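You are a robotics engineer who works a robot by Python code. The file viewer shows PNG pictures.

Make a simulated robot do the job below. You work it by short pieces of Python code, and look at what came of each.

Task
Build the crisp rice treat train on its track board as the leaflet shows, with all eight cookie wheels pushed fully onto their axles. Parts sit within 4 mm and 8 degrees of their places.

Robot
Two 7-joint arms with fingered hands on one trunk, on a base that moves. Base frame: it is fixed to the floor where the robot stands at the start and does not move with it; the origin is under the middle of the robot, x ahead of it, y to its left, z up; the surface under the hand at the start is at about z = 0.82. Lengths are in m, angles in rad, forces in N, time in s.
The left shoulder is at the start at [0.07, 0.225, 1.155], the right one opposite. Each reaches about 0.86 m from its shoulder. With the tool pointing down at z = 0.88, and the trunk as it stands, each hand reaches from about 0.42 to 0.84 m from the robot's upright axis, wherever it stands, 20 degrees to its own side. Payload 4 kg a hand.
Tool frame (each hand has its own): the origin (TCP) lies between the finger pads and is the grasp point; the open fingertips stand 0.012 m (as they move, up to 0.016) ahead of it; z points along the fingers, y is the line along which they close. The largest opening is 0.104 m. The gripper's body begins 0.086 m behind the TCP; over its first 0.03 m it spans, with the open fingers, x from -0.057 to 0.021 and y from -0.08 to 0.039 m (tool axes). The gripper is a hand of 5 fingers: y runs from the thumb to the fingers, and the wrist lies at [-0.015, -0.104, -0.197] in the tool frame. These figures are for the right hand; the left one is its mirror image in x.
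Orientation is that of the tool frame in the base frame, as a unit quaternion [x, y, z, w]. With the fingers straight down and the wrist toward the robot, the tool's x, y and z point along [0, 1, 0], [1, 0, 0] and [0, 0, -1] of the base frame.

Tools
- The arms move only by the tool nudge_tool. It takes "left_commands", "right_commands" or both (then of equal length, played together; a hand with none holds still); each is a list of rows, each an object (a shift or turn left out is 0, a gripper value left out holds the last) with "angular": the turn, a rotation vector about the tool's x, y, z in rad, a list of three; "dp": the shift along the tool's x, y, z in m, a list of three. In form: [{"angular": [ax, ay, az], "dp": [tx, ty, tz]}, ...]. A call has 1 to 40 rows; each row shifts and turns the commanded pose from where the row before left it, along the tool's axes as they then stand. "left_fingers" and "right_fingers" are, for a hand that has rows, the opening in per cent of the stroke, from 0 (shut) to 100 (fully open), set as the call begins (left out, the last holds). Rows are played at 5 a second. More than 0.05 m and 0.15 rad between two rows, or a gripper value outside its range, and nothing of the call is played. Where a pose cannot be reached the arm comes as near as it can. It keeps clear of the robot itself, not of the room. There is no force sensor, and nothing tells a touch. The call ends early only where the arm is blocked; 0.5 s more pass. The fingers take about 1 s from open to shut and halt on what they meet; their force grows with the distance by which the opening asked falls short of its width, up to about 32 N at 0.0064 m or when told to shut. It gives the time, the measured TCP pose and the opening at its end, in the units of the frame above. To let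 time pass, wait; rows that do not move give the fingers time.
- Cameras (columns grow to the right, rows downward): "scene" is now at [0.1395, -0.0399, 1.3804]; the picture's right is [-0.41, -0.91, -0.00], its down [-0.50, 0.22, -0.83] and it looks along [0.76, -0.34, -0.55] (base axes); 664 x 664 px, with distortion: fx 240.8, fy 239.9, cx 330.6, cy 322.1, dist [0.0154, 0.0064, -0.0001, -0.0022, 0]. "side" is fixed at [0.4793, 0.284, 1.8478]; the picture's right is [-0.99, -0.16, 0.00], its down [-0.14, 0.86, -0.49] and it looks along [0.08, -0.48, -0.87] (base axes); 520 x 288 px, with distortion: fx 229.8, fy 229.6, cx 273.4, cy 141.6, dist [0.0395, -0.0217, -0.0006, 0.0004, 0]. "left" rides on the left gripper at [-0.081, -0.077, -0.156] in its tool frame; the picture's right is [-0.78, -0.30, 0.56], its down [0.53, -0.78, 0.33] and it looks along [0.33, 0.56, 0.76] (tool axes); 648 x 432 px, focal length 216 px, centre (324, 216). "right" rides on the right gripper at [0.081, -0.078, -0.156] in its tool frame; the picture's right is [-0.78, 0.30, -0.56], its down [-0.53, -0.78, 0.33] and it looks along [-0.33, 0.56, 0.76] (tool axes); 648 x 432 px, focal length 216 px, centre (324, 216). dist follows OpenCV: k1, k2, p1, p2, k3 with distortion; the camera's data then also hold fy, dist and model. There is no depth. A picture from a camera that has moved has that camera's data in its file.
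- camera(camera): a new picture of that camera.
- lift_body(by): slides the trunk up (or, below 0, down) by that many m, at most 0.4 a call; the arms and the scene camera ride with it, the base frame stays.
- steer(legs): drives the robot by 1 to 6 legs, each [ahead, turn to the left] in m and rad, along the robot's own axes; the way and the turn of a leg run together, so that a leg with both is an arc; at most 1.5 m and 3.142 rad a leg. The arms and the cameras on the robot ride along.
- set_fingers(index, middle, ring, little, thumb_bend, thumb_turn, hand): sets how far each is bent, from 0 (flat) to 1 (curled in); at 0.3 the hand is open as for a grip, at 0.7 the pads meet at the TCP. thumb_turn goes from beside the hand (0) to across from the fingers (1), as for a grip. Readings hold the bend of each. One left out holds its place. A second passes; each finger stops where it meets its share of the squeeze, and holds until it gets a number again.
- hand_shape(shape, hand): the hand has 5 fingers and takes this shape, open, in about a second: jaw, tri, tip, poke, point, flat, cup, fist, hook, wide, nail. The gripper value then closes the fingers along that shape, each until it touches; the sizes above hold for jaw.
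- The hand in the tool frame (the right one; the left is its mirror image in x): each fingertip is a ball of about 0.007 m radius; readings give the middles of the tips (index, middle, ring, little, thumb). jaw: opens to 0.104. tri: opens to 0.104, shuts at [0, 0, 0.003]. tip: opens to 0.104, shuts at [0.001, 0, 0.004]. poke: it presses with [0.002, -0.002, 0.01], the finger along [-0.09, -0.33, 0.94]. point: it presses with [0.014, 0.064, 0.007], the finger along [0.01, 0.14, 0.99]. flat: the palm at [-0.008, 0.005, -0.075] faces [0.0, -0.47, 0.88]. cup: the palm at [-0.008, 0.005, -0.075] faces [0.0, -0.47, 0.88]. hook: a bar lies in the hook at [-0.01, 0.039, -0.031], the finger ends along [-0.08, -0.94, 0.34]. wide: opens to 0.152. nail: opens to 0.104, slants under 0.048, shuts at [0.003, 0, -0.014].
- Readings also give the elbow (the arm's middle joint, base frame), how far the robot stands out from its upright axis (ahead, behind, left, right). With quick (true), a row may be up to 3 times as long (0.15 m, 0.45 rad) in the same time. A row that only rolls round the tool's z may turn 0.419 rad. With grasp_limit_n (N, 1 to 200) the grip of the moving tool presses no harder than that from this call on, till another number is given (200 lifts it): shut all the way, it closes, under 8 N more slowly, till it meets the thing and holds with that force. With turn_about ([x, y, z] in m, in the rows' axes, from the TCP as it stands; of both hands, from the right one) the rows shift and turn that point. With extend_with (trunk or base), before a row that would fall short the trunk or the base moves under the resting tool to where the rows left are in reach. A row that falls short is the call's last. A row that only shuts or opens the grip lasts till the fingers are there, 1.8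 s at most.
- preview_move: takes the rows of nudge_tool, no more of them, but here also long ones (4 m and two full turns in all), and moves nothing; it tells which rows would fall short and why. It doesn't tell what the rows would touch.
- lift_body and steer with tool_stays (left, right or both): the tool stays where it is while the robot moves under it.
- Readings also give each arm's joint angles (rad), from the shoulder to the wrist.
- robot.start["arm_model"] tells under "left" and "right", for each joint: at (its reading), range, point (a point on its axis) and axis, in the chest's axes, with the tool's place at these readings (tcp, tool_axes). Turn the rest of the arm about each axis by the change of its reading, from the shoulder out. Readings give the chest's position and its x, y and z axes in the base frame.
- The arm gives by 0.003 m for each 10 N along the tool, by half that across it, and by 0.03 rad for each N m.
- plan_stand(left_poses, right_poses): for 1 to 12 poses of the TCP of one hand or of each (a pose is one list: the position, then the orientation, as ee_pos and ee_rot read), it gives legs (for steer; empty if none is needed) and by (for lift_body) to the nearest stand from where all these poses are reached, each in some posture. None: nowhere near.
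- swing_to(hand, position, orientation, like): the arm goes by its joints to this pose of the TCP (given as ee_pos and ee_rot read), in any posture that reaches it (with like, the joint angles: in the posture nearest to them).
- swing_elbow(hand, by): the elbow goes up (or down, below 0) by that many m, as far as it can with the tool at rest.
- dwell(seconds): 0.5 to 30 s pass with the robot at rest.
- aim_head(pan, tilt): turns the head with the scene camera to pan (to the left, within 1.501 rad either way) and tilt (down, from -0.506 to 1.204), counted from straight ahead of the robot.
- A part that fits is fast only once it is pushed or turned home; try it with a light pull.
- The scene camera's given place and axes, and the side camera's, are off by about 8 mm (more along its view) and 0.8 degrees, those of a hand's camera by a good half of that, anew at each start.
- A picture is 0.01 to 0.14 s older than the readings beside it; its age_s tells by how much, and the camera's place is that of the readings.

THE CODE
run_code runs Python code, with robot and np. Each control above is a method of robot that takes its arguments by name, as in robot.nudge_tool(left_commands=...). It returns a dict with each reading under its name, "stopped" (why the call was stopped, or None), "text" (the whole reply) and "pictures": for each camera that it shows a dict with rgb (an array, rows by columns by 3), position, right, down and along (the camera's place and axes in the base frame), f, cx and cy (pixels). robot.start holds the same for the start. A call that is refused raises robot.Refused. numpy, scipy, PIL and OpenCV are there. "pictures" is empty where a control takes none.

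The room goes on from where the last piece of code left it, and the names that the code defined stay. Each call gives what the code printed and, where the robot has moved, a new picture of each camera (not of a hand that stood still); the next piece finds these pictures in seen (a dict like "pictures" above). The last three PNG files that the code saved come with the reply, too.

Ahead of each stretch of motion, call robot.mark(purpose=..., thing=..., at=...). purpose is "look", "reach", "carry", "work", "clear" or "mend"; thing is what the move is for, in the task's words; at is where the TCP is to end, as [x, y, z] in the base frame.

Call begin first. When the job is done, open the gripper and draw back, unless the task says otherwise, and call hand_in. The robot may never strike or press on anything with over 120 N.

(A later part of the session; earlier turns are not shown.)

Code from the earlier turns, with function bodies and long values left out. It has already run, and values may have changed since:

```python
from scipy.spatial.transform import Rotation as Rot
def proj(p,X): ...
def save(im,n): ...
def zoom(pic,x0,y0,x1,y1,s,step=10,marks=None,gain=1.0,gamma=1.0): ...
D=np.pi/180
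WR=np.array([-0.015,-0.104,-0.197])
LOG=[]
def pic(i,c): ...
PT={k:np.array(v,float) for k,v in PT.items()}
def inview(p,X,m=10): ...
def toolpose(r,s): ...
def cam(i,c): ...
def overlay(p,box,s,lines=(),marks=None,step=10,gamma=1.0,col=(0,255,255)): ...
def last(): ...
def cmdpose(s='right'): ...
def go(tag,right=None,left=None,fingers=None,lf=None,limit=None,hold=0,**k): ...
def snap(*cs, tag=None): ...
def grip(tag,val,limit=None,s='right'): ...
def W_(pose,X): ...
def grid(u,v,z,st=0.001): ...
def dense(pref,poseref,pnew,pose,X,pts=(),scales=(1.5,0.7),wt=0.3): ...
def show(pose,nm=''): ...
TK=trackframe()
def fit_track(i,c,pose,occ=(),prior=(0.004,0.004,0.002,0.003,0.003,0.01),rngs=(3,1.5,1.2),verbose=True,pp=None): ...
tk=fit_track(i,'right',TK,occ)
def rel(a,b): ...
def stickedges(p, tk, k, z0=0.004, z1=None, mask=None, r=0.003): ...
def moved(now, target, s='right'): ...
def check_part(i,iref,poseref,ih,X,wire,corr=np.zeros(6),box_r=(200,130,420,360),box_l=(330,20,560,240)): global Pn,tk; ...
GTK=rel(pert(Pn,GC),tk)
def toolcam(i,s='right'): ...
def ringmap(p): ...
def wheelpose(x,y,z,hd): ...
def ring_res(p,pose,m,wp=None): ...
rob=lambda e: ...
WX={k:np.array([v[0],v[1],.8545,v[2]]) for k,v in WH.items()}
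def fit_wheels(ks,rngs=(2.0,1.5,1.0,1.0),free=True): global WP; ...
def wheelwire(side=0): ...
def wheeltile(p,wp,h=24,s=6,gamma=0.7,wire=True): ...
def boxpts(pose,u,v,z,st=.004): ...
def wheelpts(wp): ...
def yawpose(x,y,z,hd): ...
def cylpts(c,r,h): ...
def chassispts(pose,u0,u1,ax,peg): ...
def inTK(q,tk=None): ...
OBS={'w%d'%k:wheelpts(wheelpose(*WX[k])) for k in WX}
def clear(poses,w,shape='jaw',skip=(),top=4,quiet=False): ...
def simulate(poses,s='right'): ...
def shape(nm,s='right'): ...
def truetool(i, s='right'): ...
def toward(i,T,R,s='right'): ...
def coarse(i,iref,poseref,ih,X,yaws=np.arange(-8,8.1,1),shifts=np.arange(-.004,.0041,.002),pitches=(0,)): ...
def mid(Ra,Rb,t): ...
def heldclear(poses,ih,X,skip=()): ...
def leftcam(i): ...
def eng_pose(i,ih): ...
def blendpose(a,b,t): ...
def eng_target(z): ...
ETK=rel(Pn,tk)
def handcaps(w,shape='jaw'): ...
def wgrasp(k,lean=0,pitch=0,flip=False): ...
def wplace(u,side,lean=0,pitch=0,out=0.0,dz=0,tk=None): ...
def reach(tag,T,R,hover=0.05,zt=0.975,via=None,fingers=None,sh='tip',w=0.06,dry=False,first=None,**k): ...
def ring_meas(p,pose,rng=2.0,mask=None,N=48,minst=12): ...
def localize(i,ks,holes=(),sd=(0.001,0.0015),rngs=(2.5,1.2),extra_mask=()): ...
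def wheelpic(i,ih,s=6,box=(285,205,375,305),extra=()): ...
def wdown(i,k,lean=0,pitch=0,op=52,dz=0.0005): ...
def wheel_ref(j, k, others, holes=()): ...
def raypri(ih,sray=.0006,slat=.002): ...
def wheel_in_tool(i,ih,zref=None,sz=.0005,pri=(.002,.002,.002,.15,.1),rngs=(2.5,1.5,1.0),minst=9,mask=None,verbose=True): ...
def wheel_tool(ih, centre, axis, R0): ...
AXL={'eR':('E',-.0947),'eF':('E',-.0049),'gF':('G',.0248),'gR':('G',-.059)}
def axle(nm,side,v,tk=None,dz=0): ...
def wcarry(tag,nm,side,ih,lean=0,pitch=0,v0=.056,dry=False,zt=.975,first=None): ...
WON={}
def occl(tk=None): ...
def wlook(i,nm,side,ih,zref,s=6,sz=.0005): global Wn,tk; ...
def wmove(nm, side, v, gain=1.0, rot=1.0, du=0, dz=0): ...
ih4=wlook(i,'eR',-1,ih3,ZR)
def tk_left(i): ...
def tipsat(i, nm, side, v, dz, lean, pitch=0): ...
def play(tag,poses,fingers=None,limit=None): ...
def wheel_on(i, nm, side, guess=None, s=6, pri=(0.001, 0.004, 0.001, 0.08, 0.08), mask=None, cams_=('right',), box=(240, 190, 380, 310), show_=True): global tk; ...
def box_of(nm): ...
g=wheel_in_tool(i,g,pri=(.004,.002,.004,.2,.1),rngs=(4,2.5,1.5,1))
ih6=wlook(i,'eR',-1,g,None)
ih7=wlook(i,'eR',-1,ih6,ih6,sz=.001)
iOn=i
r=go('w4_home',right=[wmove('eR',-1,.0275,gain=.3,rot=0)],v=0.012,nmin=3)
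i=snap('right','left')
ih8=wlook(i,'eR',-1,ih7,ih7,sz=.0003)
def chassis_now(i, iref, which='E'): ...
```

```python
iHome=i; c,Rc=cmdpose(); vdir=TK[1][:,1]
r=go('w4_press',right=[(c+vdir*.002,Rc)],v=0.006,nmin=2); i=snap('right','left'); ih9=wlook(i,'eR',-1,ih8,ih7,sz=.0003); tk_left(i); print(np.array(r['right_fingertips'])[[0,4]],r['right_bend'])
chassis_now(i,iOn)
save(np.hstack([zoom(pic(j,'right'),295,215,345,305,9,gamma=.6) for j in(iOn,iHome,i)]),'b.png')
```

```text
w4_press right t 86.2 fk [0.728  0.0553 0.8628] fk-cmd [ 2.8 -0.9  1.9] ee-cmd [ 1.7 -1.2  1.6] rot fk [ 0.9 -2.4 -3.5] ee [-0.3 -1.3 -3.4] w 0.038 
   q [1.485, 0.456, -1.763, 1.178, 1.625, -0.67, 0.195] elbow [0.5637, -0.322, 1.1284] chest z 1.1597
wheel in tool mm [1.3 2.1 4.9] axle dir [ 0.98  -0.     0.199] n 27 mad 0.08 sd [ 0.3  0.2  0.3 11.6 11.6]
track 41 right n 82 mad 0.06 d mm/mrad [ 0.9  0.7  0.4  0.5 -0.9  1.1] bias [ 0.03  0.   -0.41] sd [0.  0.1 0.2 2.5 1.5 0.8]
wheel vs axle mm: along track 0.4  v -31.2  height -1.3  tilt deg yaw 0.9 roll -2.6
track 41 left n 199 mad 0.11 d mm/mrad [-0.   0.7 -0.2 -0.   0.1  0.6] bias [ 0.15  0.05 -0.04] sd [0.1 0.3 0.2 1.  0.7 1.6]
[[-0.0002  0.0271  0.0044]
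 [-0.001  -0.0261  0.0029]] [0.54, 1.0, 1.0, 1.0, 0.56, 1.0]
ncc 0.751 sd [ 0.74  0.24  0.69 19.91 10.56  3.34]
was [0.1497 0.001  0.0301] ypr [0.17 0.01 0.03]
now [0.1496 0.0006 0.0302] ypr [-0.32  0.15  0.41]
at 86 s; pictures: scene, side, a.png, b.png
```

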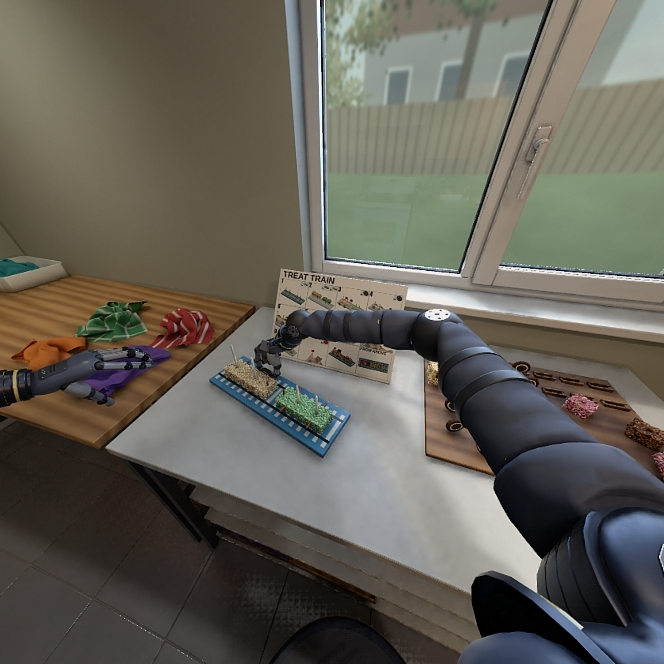

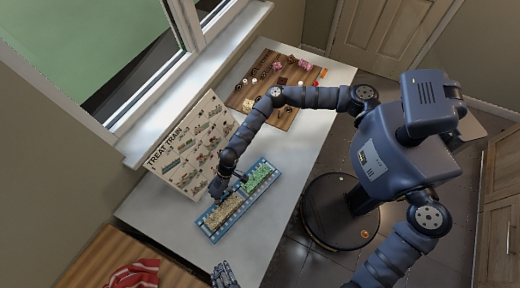

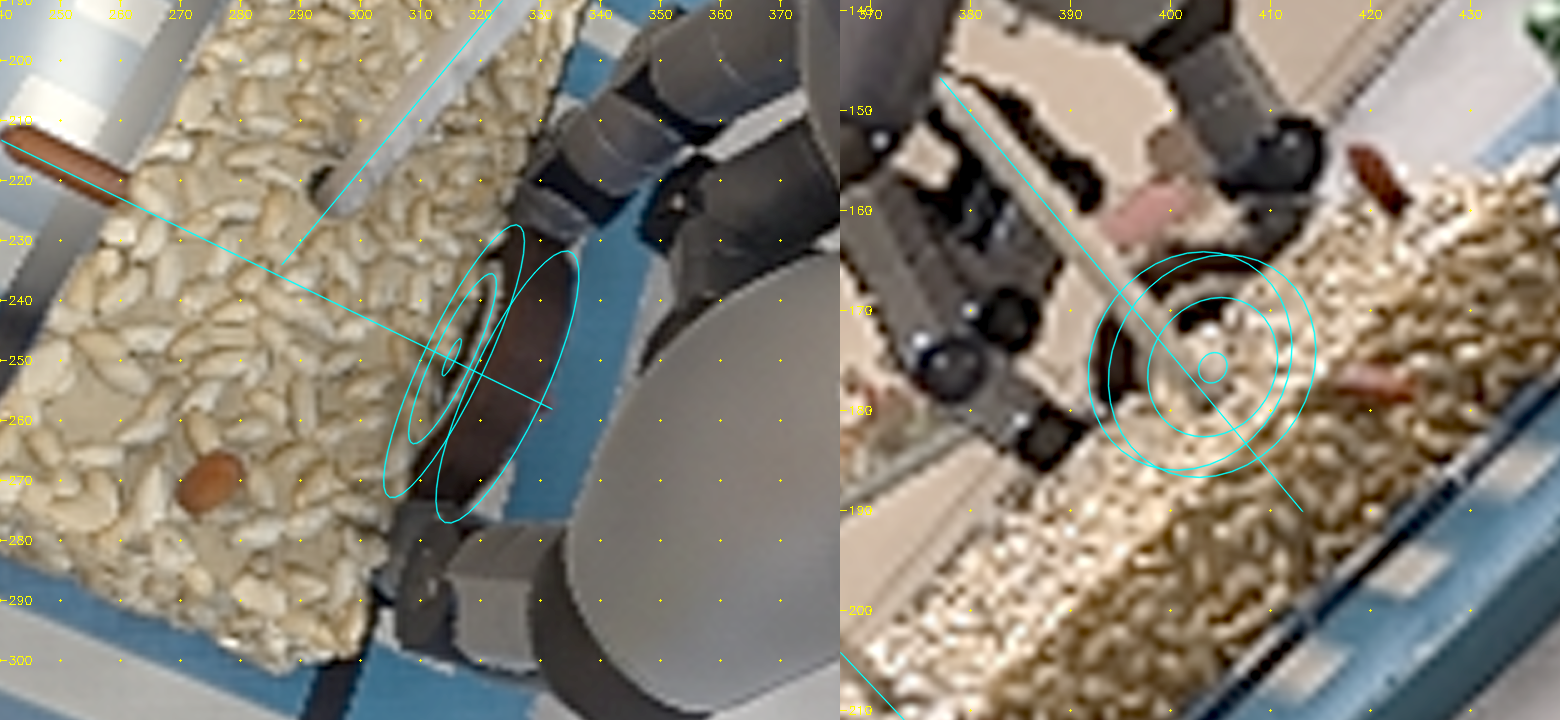

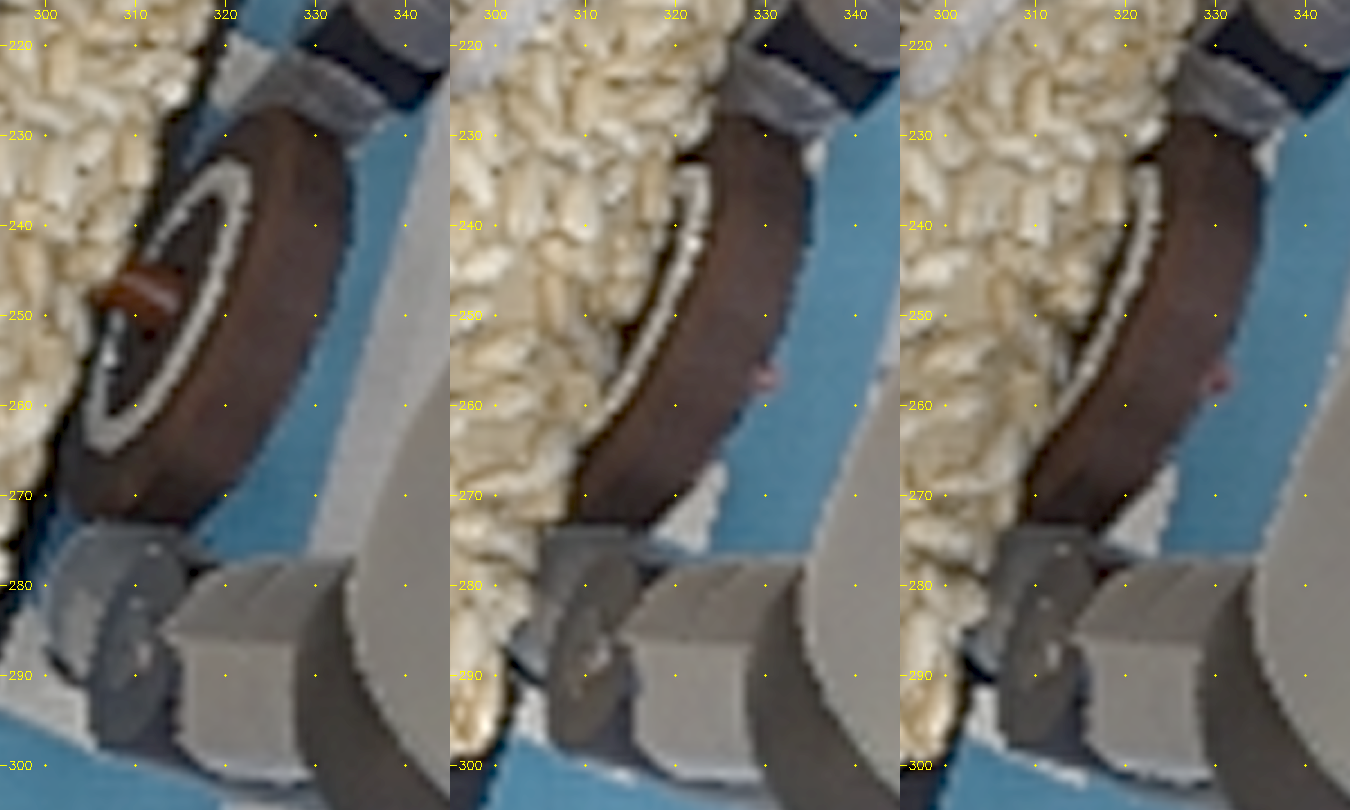

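```python
import inspect, time
r=last()
print({k:(np.round(v,4).tolist() if isinstance(v,(list,np.ndarray,float)) else v) for k,v in r.items() if k not in('text','pictures','seen')})
print(cmdpose())
i=snap('right','left','scene','side')
a=zoom(cam(i,'right'),200,150,420,330,4,gamma=0.7); save(a,'a.png')
save(pic(i,'scene')['rgb'],'b.png')
print([ (L.get('tag')) for L in LOG[-14:]])
```

```text
{'stopped': None, 'clock': 86.2, 'left_ee_pos': [0.6164, 0.3385, 0.953], 'left_ee_rot': [0.9, 0.315, 0.143, 0.265], 'left_width': 0.1039, 'left_shape': 'jaw', 'left_bend': [0.3, 0.3, 0.3, 0.3, 0.3, 0.97], 'left_fingertips': [[-0.0059, 0.0578, 0.0028], [0.0109, 0.0585, 0.0036], [0.0267, 0.0605, 0.0005], [0.0432, 0.0569, -0.019], [-0.0007, -0.0594, 0.0019]], 'left_joint angles': [1.04, 0.51, -0.426, 0.759, 1.852, -1.421, -1.456], 'left_elbow': [0.2275, 0.3312, 1.0276], 'right_ee_pos': [0.7269, 0.055, 0.8624], 'right_ee_rot': [0.292, 0.953, 0.021, -0.075], 'right_width': 0.038, 'right_shape': 'tip', 'right_bend': [0.54, 1.0, 1.0, 1.0, 0.56, 1.0], 'right_fingertips': [[-0.0002, 0.0271, 0.0044], [-0.0091, -0.0025, -0.0586], [-0.0251, -0.0037, -0.0651], [-0.0373, -0.0049, -0.0704], [-0.001, -0.0261, 0.0029]], 'right_joint angles': [1.485, 0.456, -1.763, 1.178, 1.625, -0.67, 0.195], 'right_elbow': [0.5637, -0.322, 1.1284], "right joints allow a turn about the tool's z of": [1.92, -0.873], 'trunk travel left (down, up)': [-0.651, 0.289], 'robot x, y, heading': [0.0815, -0.1486, 0.418], 'stands out': [0.744, 0.27, 0.478, 0.427], 'chest position': [0.0804, -0.1487, 1.1597], 'chest axes': [[0.9158, 0.4016, -0.0006], [-0.4016, 0.9158, 0.0006], [0.0008, -0.0002, 1.0]], 'head pan, tilt': [-0.419, 0.583], 'tag': 'w4_press', 'cmd': {'right': (array([0.7252, 0.0562, 0.8608]), array([[-0.8198,  0.5572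, -0.1323],
       [ 0.5509,  0.8304,  0.0838],
       [ 0.1566, -0.0042, -0.9877]])), 'left': (array([0.6174, 0.3394, 0.954 ]), array([[ 0.7633,  0.488 ,  0.4233],
       [ 0.6401, -0.6598, -0.3936],
       [ 0.0872,  0.5714, -0.816 ]]))}}
(array([0.7252, 0.0562, 0.8608]), array([[-0.8198,  0.5572, -0.1323],
       [ 0.5509,  0.8304,  0.0838],
       [ 0.1566, -0.0042, -0.9877]]))
['w4_hover', 'shape tip', 'w4_down', 'w4_close', 'w4_lift', 'w4_carry', 'w4_align', 'w4_on', 'w4_push', 'w4_letgo', 'w4_reclose', 'w4_on2', 'w4_home', 'w4_press']
at 86 s; pictures: a.png, b.png
```

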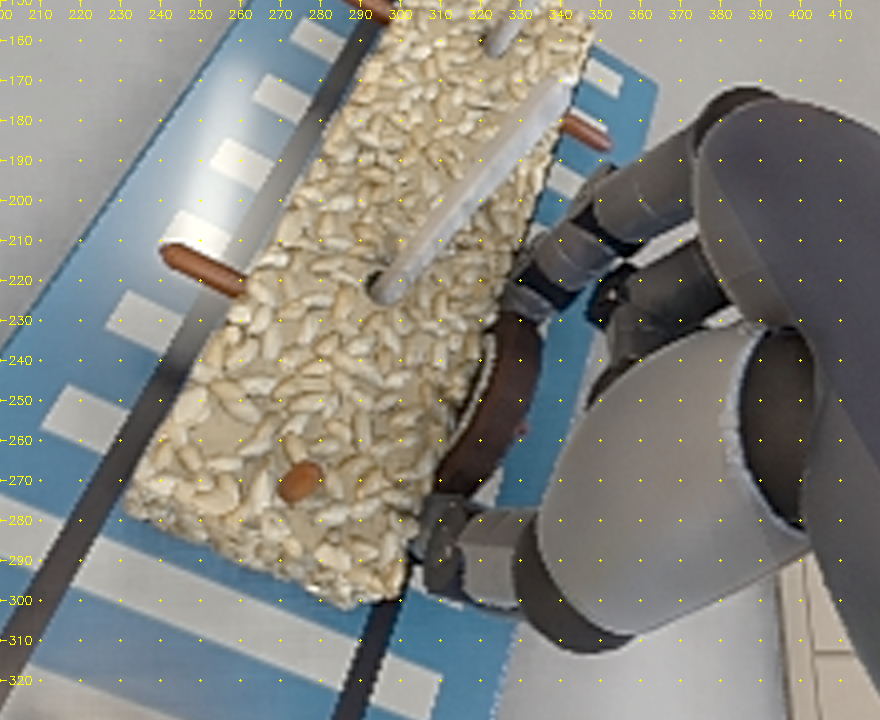

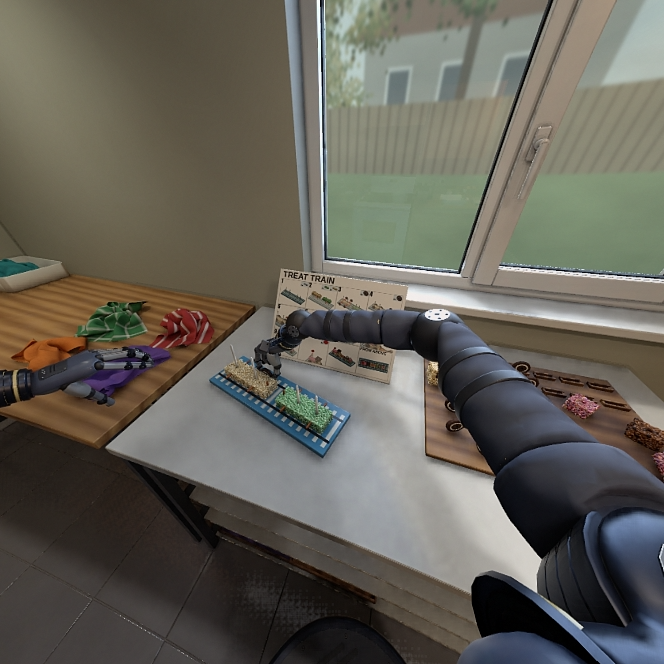

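```python
i0=len(LOG)-1
c,Rc=cmdpose(); out=-TK[1][:,1]
print(out, ETK[0], AXL)
robot.mark(purpose='work',thing='cookie wheel (light pull check)',at=(c+out*.0055).tolist())
r=go('w4_pull',right=[(c+out*.0055+[0,0,.0005],Rc)],v=0.012,nmin=2)
i=snap('right','left')
a=zoom(cam(i0,'right'),280,200,370,310,6,gamma=0.7); b=zoom(cam(i,'right'),280,200,370,310,6,gamma=0.7); save(np.hstack([a,b]),'a.png')
print(toolpose(LOG[i],'right')[0]-toolpose(LOG[i0],'right')[0])
```

```text
[ 0.8355 -0.5496 -0.    ] [0.1497 0.001  0.0301] {'eR': ('E', -0.0947), 'eF': ('E', -0.0049), 'gF': ('G', 0.0248), 'gR': ('G', -0.059)}
w4_pull right t 87.7 fk [0.7282 0.0542 0.8628] fk-cmd [0.2 1.3 1.5] ee-cmd [1.2 0.8 1.2] rot fk [ 3.7 -1.4  2.4] ee [ 2.  -2.2  2.4] w 0.0386 
   q [1.48, 0.457, -1.752, 1.168, 1.639, -0.675, 0.169] elbow [0.5605, -0.3217, 1.1271] chest z 1.1586
[ 0.0002 -0.0012  0.0001]
at 88 s; pictures: scene, side, a.png
```

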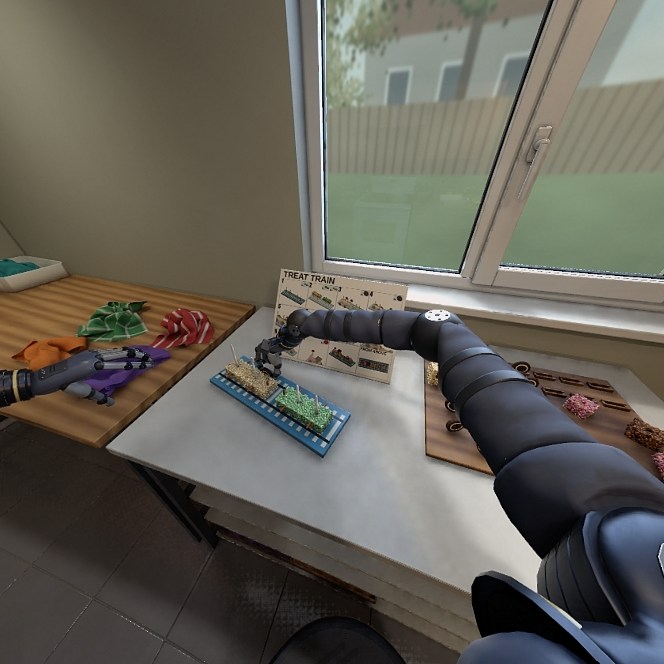

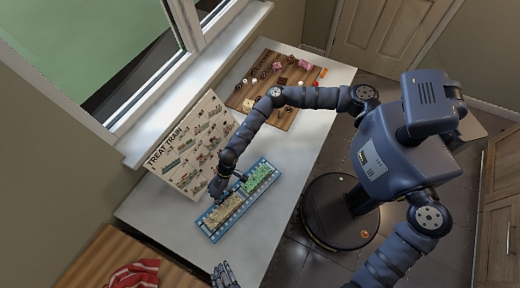

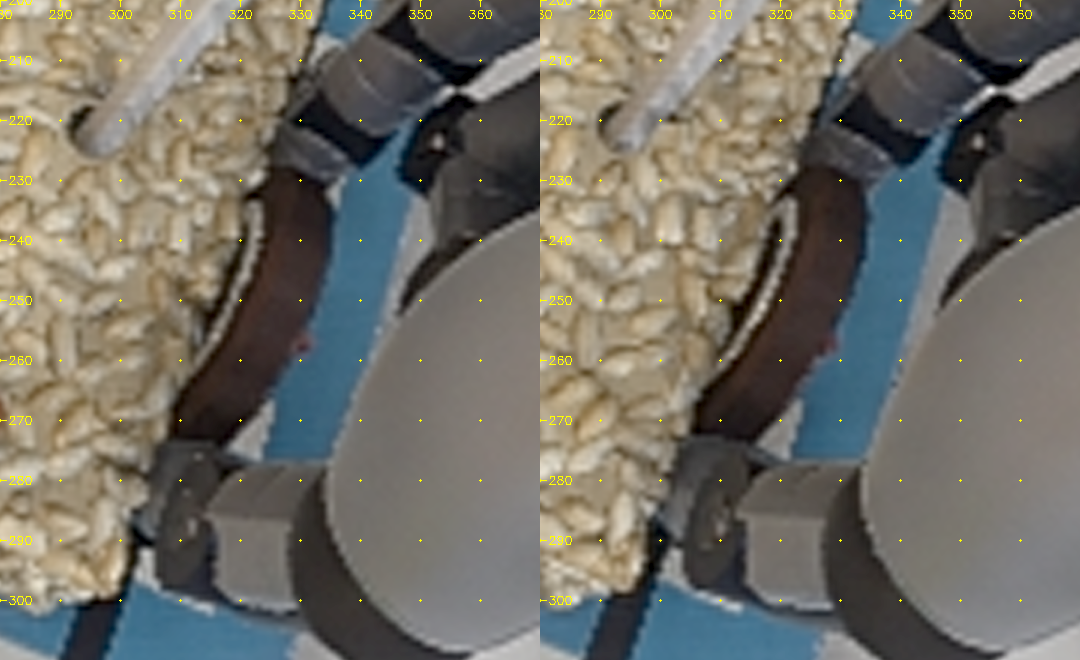

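```python
for k in (i0-2,i0-1,i0,i):
    print(k,LOG[k]['tag'],LOG[k]['robot x, y, heading'],LOG[k]['right_ee_pos'],np.round(toolpose(LOG[k],'right')[0],4),np.round(LOG[k]['cmd']['right'][0],4))
for k in (i0,i):
    wheel_on(k,'eR',-1,show_=False); print(np.round(rel(toolpose(LOG[k],'right'),tk)[0]*1e3,1))
```

```text
39 w4_on2 [0.0815, -0.1486, 0.418] [0.7345, 0.0496, 0.8631] [0.7357 0.0497 0.8632] [0.7349 0.0494 0.8605]
40 w4_home [0.0815, -0.1486, 0.418] [0.727, 0.0547, 0.8624] [0.728  0.0549 0.8628] [0.7268 0.0552 0.8608]
41 w4_press [0.0815, -0.1486, 0.418] [0.7269, 0.055, 0.8624] [0.728  0.0553 0.8628] [0.7252 0.0562 0.8608]
42 w4_pull [0.0815, -0.1486, 0.418] [0.7292, 0.0537, 0.8625] [0.7282 0.0542 0.8628] [0.728  0.0529 0.8613]
ON eR -1 du -0.0 v -30.5 dz -0.5 roll -0.9 yaw -0.8 n [23] sd [ 0.5  0.5  0.9 34.6 14. ] track d [-0.1  1.1  0.4]
[ 53.4 -32.5  28.2]
ON eR -1 du 0.4 v -31.1 dz -0.3 roll 0.2 yaw -1.4 n [25] sd [ 0.5  0.5  0.9 30.7 13.8] track d [-1.6  0.6 -0.1]
[ 53.8 -34.4  28.8]
at 88 s; pictures: none, as the robot has not moved
```

```python
i1=i
c,Rc=cmdpose()
r=go('w4_pull2',right=[(c+out*.003,Rc)],v=0.012,nmin=1)
i=snap('right','left')
a=zoom(cam(i0,'right'),280,200,370,310,6,gamma=0.7); b=zoom(cam(i,'right'),280,200,370,310,6,gamma=0.7); save(np.hstack([a,b]),'b.png')
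wheel_on(i,'eR',-1,guess=.033,show_=False); print(np.round(rel(toolpose(LOG[i],'right'),tk)[0]*1e3,1), np.round(rel(truetool(i),tk)[0]*1e3,1))
for k in (i0,i1,i): print(k,LOG[k]['chest position'],LOG[k]['chest axes'][0],LOG[k]['right_ee_pos'])
```

```text
w4_pull2 right t 88.5 fk [0.7306 0.0516 0.8624] fk-cmd [-0.1  0.6  1.1] ee-cmd [-0.5  2.   2.7] rot fk [ 1.7 -0.2  1.4] ee [ 1.8 -2.1  0.8] w 0.0396 
   q [1.478, 0.459, -1.749, 1.161, 1.646, -0.679, 0.157] elbow [0.5625, -0.3233, 1.1286] chest z 1.1586
ON eR -1 du 0.4 v -34.7 dz -0.5 roll 0.0 yaw -0.5 n [40] sd [ 0.4  0.3  0.8 13.1  7.4] track d [-1.7  0.1 -0.8]
[ 53.4 -37.5  29.2] [ 53.4 -37.5  29.2]
41 [0.0804, -0.1487, 1.1597] [0.9158, 0.4016, -0.0006] [0.7269, 0.055, 0.8624]
42 [0.0787, -0.1493, 1.1586] [0.9157, 0.402, -0.0003] [0.7292, 0.0537, 0.8625]
43 [0.0788, -0.1493, 1.1586] [0.9158, 0.4017, -0.0003] [0.7302, 0.053, 0.864]
at 88 s; pictures: scene, side, b.png
```

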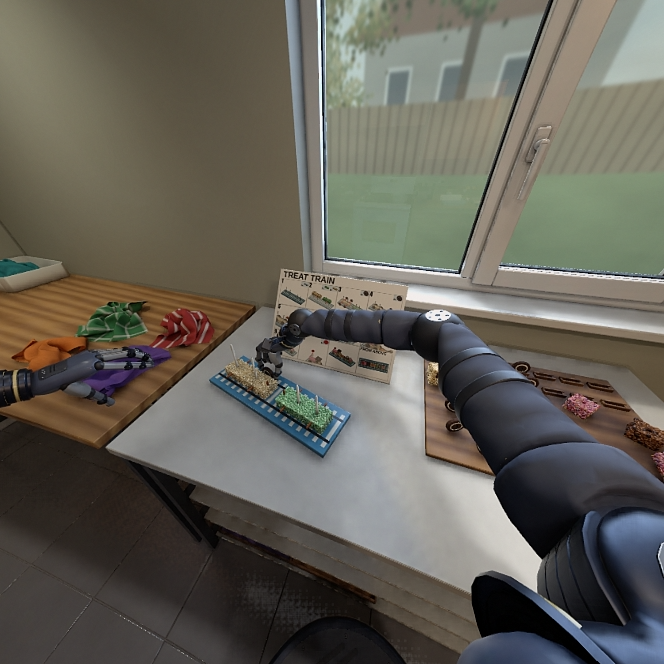

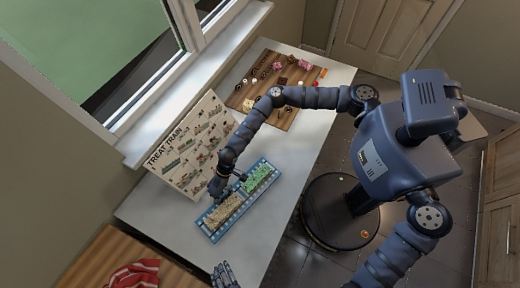

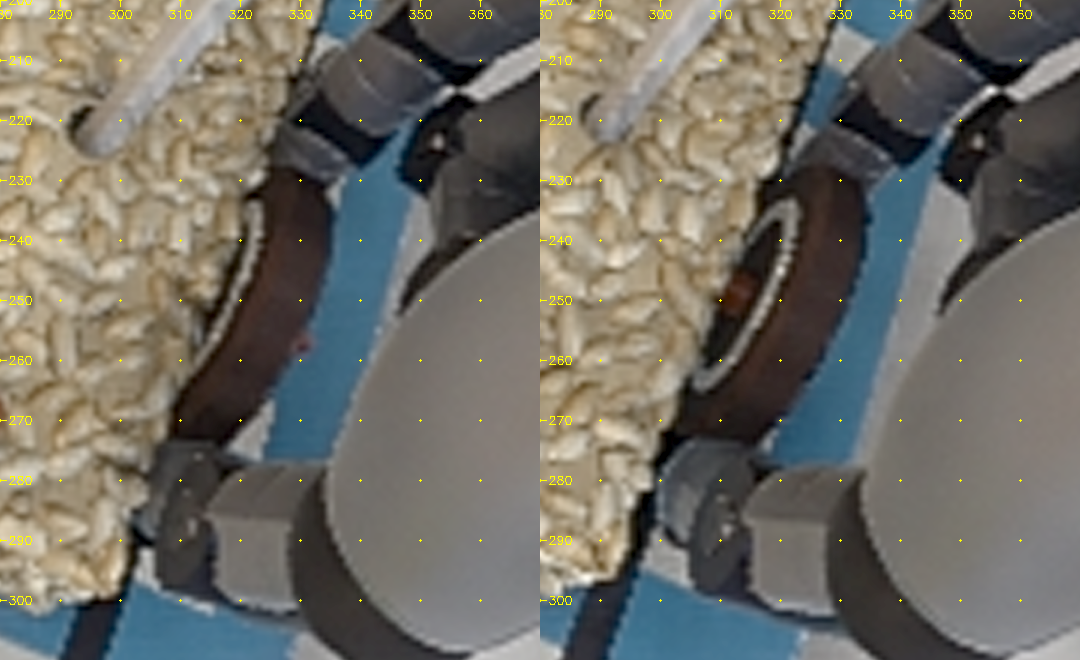

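```python
T,R=tipsat(i,'eR',-1,.040,0,-10)
robot.mark(purpose='work',thing='cookie wheel (press home)',at=T.tolist())
r=grip('w4_open',56)
i=snap('right')
wheel_on(i,'eR',-1,guess=.0345)
```

```text
w4_open right t 90.0 fk [0.7305 0.0517 0.8625] fk-cmd [-0.   0.6  1.1] ee-cmd [-0.3  2.1  3.1] rot fk [ 1.7 -0.3  1.4] ee [ 1.8 -2.1  0.8] w 0.0583 
   q [1.478, 0.459, -1.749, 1.161, 1.646, -0.679, 0.157] elbow [0.5613, -0.3208, 1.1279] chest z 1.1586
   tips [[0.0001, 0.0364, 0.0036], [-0.0097, -0.0038, -0.0473], [-0.0246, -0.0086, -0.0553], [-0.0371, -0.0082, -0.0634], [-0.0002, -0.0368, 0.0026]] [0.47, 0.93, 0.96, 0.97, 0.48, 1.0]
ON eR -1 du -0.8 v -33.8 dz -1.2 roll 0.6 yaw -0.7 n [34] sd [ 0.4  0.3  0.8 16.2  8.4] track d [-2.   0.1 -1.1]
at 90 s; pictures: scene, right, side, a.png
```

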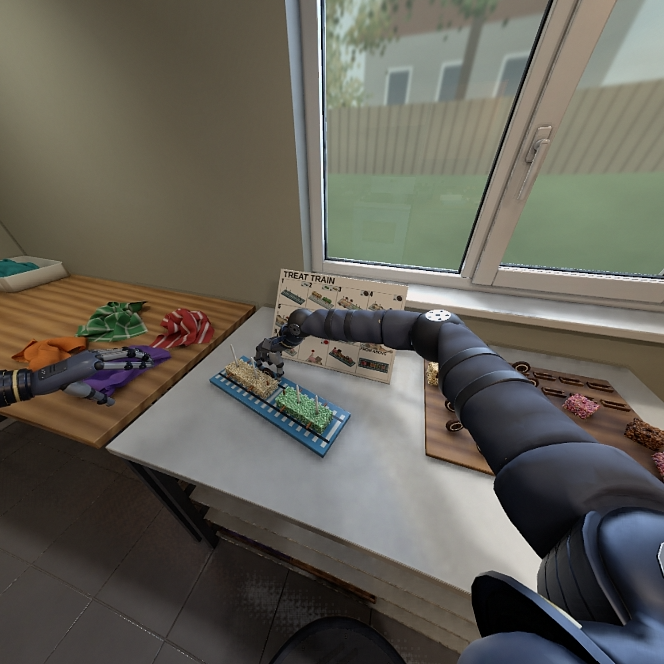

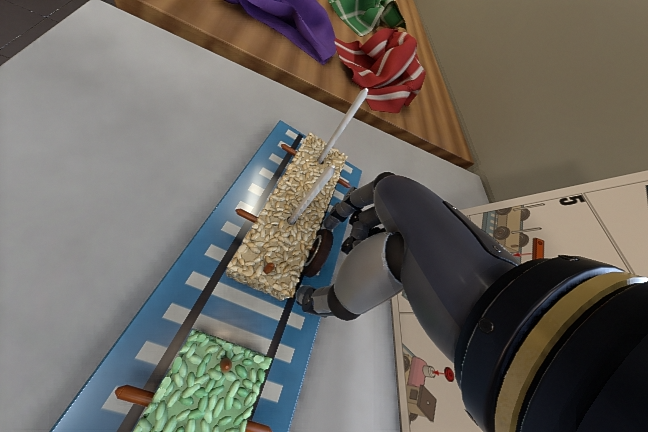

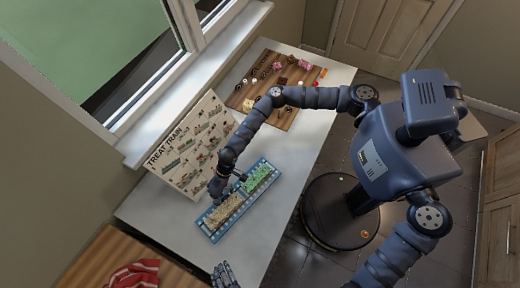

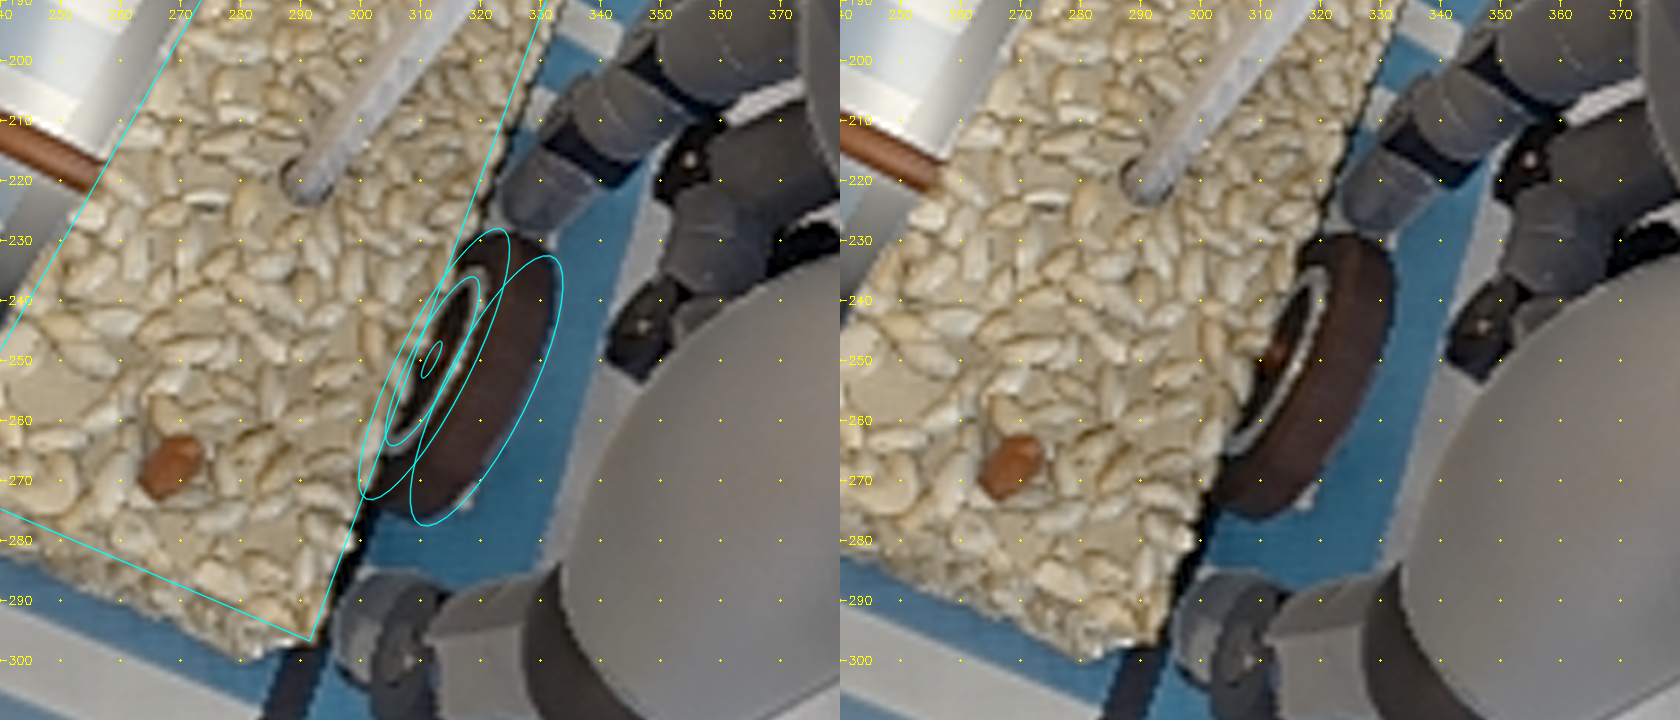

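```python
def tipshift(i,nm,side,v,dz=0,du=0):
    # same orientation, pinch centre to offset v on the axle line
    T,R=toolpose(LOG[i],'right'); c,ax=axle(nm,side,v,tk,dz); c=c+inTK(ETK,tk)[1]@[du,0,0]; cc,Rc=cmdpose(); return c-(T+R@np.array([0,0,.004]))
d1=tipshift(i,'eR',-1,.048); d2=tipshift(i,'eR',-1,.0375); print(d1*1e3,d2*1e3)
c,Rc=cmdpose()
r=go('w4_out',right=[(c+d1,Rc)],v=0.04,nmin=2)
c,Rc=cmdpose(); dd=d2-d1
r=play('w4_seat',[(c,Rc)]*3+[(c+dd*f,Rc) for f in (.35,.65,.87,1)],fingers=14)
print(r['right_fingertips'])
i=snap('right','left')
wheel_on(i,'eR',-1,guess=.030); print(np.round(rel(truetool(i),tk)[0]*1e3,1))
```

```text
[ 9.5334 -4.2946 -0.7613] [ 0.7341  1.4345 -0.744 ]
w4_out right t 90.7 fk [0.7408 0.0482 0.8622] fk-cmd [0.5 1.4 1.6] ee-cmd [-0.   1.9  1.9] rot fk [ 2.9 -0.8  0.5] ee [ 2.4 -0.2  0.8] w 0.0582 
   q [1.466, 0.454, -1.728, 1.117, 1.674, -0.691, 0.101] elbow [0.5637, -0.3244, 1.1245] chest z 1.1586
w4_seat right t 93.5 fk [0.7353 0.0521 0.8625] fk-cmd [ 2.5 -0.1  1.9] ee-cmd [ 2.8 -1.2  1.1] rot fk [ 2.2 -4.4 -1.4] ee [ 1.1 -4.  -0.7] w 0.0145 
   q [1.473, 0.454, -1.74, 1.147, 1.642, -0.682, 0.15] elbow [0.5633, -0.3225, 1.1273] chest z 1.1589
[[-0.0004, 0.0146, 0.0035], [-0.0097, -0.0038, -0.0473], [-0.0246, -0.0066, -0.055], [-0.0359, -0.0088, -0.062], [-0.001, -0.0152, 0.0036]]
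ON eR -1 du -0.0 v -29.2 dz -0.5 roll 0.4 yaw 0.1 n [8] sd [ 1.   1.1  1.  71.6 33.5] track d [-0.6  0.6 -0.2]
[ 55.4 -40.5  28.5]
at 94 s; pictures: scene, right, side, a.png
```

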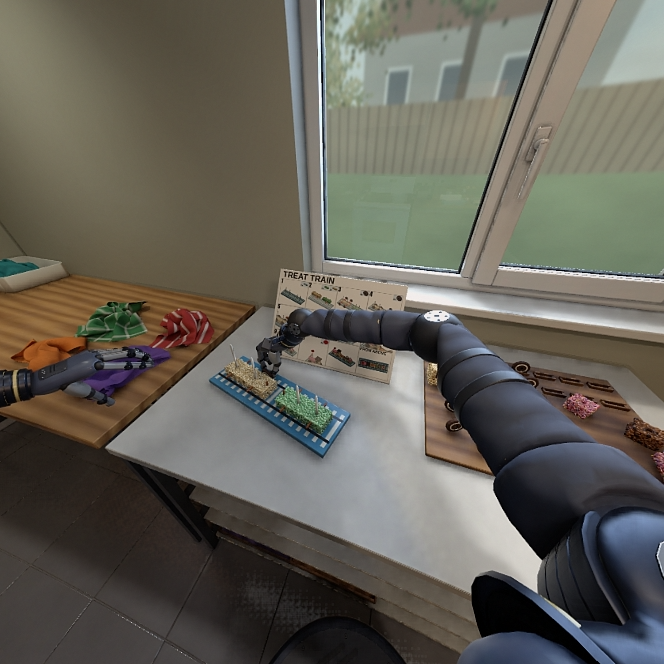

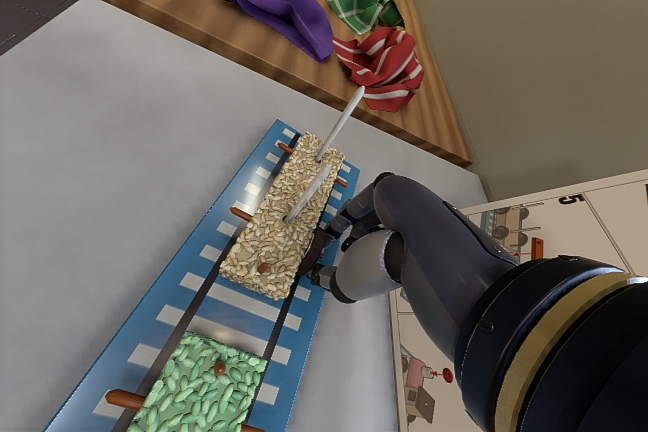

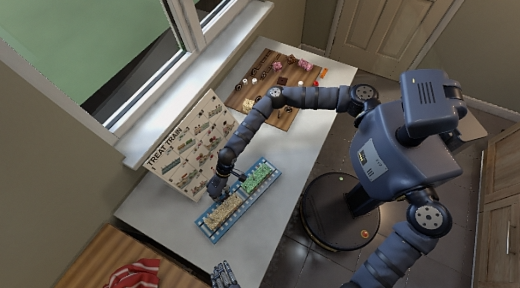

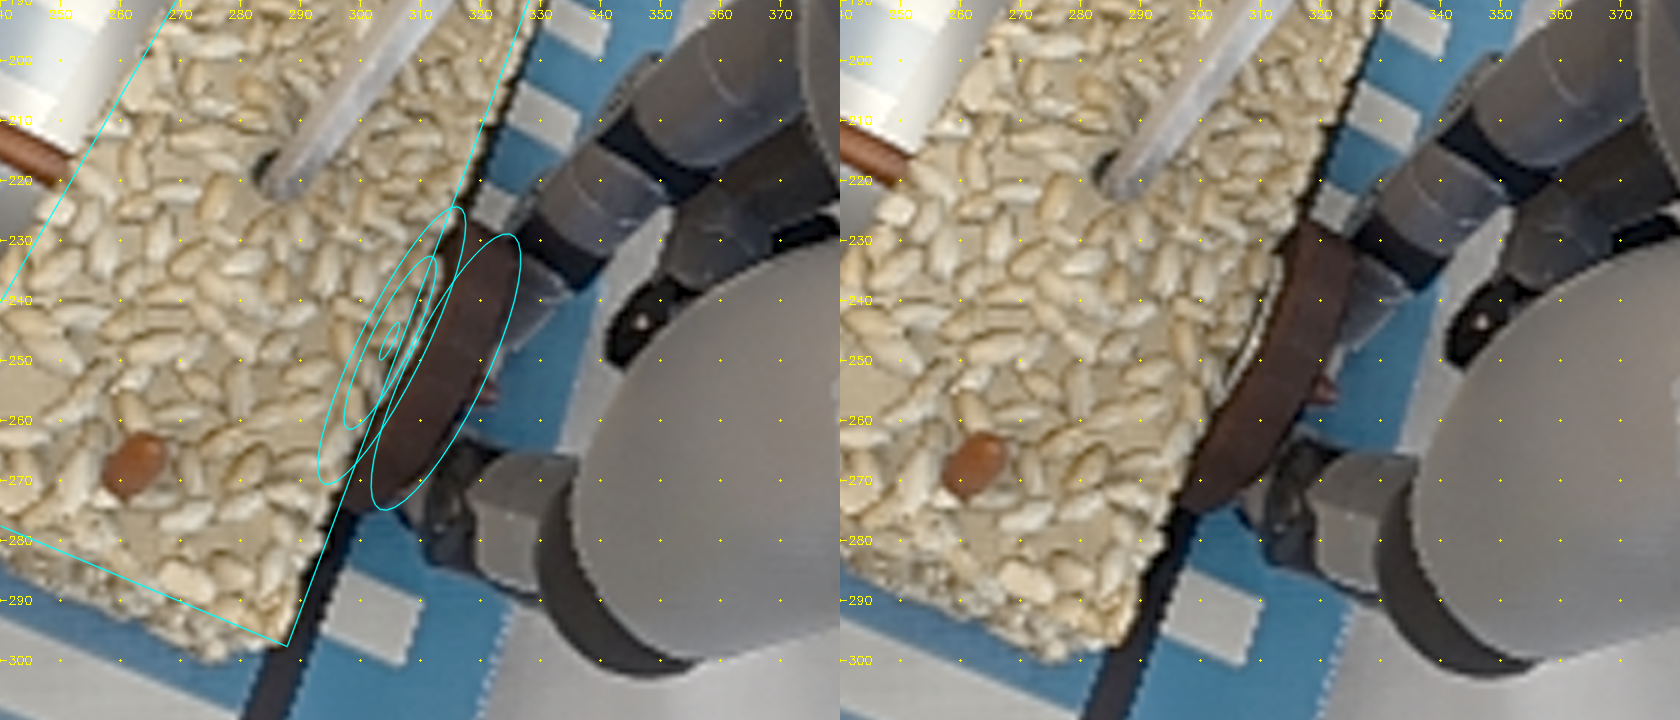

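```python
print(OBS.keys())
SHO=lambda: W_((np.array(last()['chest position']),np.array(last()['chest axes']).T),[0.07,-0.225,0])[0]
print(SHO())
def wd(T,R): return np.linalg.norm(T+R@WR-SHO())
for lean in (0,-5,-10):
    for pitch in (0,10,15,20):
        T,R=wplace(AXL['eF'][1]+ETK[0][0],-1,lean,pitch,out=0.0); T2,_=wplace(AXL['eF'][1]+ETK[0][0],-1,lean,pitch,out=0.038)
        Tg,Rg=wgrasp('w2' if 'w2' in WX else 2,lean,pitch)
        print(lean,pitch,round(wd(T,R),3),round(wd(T2,R),3),'pick',round(wd(Tg,Rg),3),end=' '); clear([(Tg,Rg),(Tg+[0,0,.03],Rg)],.056,'tip',skip=('w2',))
```

```text
dict_keys(['w1', 'w2', 'w3', 'w5', 'w6', 'w7', 'w8', 'm1', 'm2', 'm3', 'cab', 'roof', 'engine', 'wagon', 's0', 's1', 's2', 's3', 'leaflet', 'pink', 'brown', 'boiler'])
[ 0.2345 -0.3273  1.1587]
0 0 0.624 0.638 pick 0.424 clear mm [('w1', 19.8, 14), ('w3', 27.3, 10), ('cab', 93.3, 10), ('w5', 112.6, 10)]
0 10 0.597 0.612 pick 0.449 clear mm [('w1', 19.7, 14), ('w3', 22.7, 10), ('cab', 91.3, 10), ('w5', 103.6, 20)]
0 15 0.586 0.601 pick 0.461 clear mm [('w1', 19.7, 14), ('w3', 20.5, 10), ('cab', 90.3, 10), ('w5', 97.4, 20)]
0 20 0.577 0.592 pick 0.474 clear mm [('w3', 18.6, 10), ('w1', 19.7, 14), ('cab', 89.3, 11), ('w5', 91.2, 20)]
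-5 0 0.631 0.646 pick 0.439 clear mm [('w1', 19.8, 14), ('w3', 22.6, 10), ('cab', 88.6, 11), ('w5', 107.8, 20)]
-5 10 0.605 0.62 pick 0.462 clear mm [('w3', 18.4, 10), ('w1', 20.2, 14), ('cab', 86.6, 11), ('w5', 94.8, 20)]
-5 15 0.594 0.61 pick 0.475 clear mm [('w3', 16.1, 10), ('w1', 20.4, 14), ('cab', 84.8, 19), ('w5', 88.5, 20)]
-5 20 0.585 0.601 pick 0.487 clear mm [('w3', 13.9, 10), ('w1', 20.7, 14), ('w5', 82.2, 20), ('cab', 82.3, 19)]
-10 0 0.638 0.654 pick 0.454 clear mm [('w3', 18.1, 10), ('w1', 19.8, 14), ('cab', 82.1, 19), ('w5', 99.2, 20)]
-10 10 0.613 0.629 pick 0.476 clear mm [('w3', 13.9, 10), ('w1', 20.5, 14), ('cab', 77.9, 19), ('w5', 86.0, 20)]
-10 15 0.603 0.619 pick 0.488 clear mm [('w3', 12.0, 10), ('w1', 20.9, 14), ('cab', 75.1, 19), ('w5', 79.4, 20)]
-10 20 0.594 0.611 pick 0.5 clear mm [('w3', 9.7, 10), ('w1', 21.4, 14), ('cab', 72.6, 19), ('w5', 73.1, 20)]
at 94 s; pictures: none, as the robot has not moved
```

```python
def addwheel(nm,side):
    q=(W_(ETK if AXL[nm][0]=='E' else GTK,[AXL[nm][1],side*.029,-.0055])[0],(ETK if AXL[nm][0]=='E' else GTK)[1]); WON[(nm,side)]=q; OBS['on_%s%d'%(nm,side)]=wheelpts(inTK(q))
def backout(side,up=.975,o=.014):
    c,Rc=cmdpose(); out=TK[1][:,1]*side
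    return [(c+out*o+[0,0,.006],Rc),(c+out*(o+.004)+[0,0,.05],Rc),(np.r_[(c+out*(o+.004))[:2],up-.02],Rc)]
print(np.shape(OBS['w2']),np.shape(wheelpts(inTK(WON[('eR',-1)]))))
addwheel('eR',-1)
T,R=wgrasp(2,-5,0)
robot.mark(purpose='reach',thing='cookie wheel',at=T.tolist())
r=reach('w2_hover',T,R,first=backout(-1),fingers=52,dry=True,zt=.965)
```

```text
(150, 3) (150, 3)
17 rows
clear mm [('on_eR-1', 23.7, 2), ('engine', 29.5, 2), ('w2', 31.3, 14), ('w1', 39.8, 14)]
ik err 0.0000 margin 0.56 [ 1.06  1.78 -1.34  1.8   2.3  -1.19 -1.4 ] elbow z 1.19
not played
at 94 s; pictures: none, as the robot has not moved
```

```python
r=reach('w2_hover',T,R,first=backout(-1),fingers=52,zt=.965)
i=snap('right','left')
localize(i,[1,2,3,5],holes=[k for k in ('cab','roof','m3') if k in PT and inview(cam(i,'right'),PT[k],5)])
p=cam(i,'right'); wire=[W_(wheelpose(*WX[k]),l) for k in (1,2,3,5) for l in wheelwire(np.sign((p['position']-np.array(WX[k][:3]))@wheelpose(*WX[k])[1][:,1]))]
save(overlay(p,(200,130,420,330),5,wire,gamma=0.7),'a.png')
pl=leftcam(i); u,v=proj(pl,W_(TK,[.055,-.03,.03])[0])[0].round(); save(overlay(pl,(u-50,v-40,u+50,v+40),8,[W_(inTK(WON[('eR',-1)]),l) for l in wheelwire(1)],gamma=.7),'b.png')
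```

```text
17 rows
clear mm [('on_eR-1', 23.7, 2), ('engine', 29.5, 2), ('w2', 31.3, 14), ('w1', 39.8, 14)]
ik err 0.0000 margin 0.56 [ 1.06  1.78 -1.34  1.8   2.3  -1.19 -1.4 ] elbow z 1.19
w2_hover right t 97.3 fk [ 0.5674 -0.4314  0.9068] fk-cmd [0.6 0.4 1. ] ee-cmd [ 0.3  0.9 -0.8] rot fk [ 2.5 -0.1  0.5] ee [4.8 3.  2.1] w 0.0552 
   q [1.545, 1.777, -1.719, 1.798, 2.197, -1.279, -1.326] elbow [0.3265, -0.648, 1.1544] chest z 1.1567
localize [-0.  -0.   0.5  0.2  0.2  0.5] {1: (37, 0.11), 2: (47, 0.12), 3: (3, 0.93), 5: (48, 0.12)}
at 97 s; pictures: scene, right, side, a.png, b.png
```

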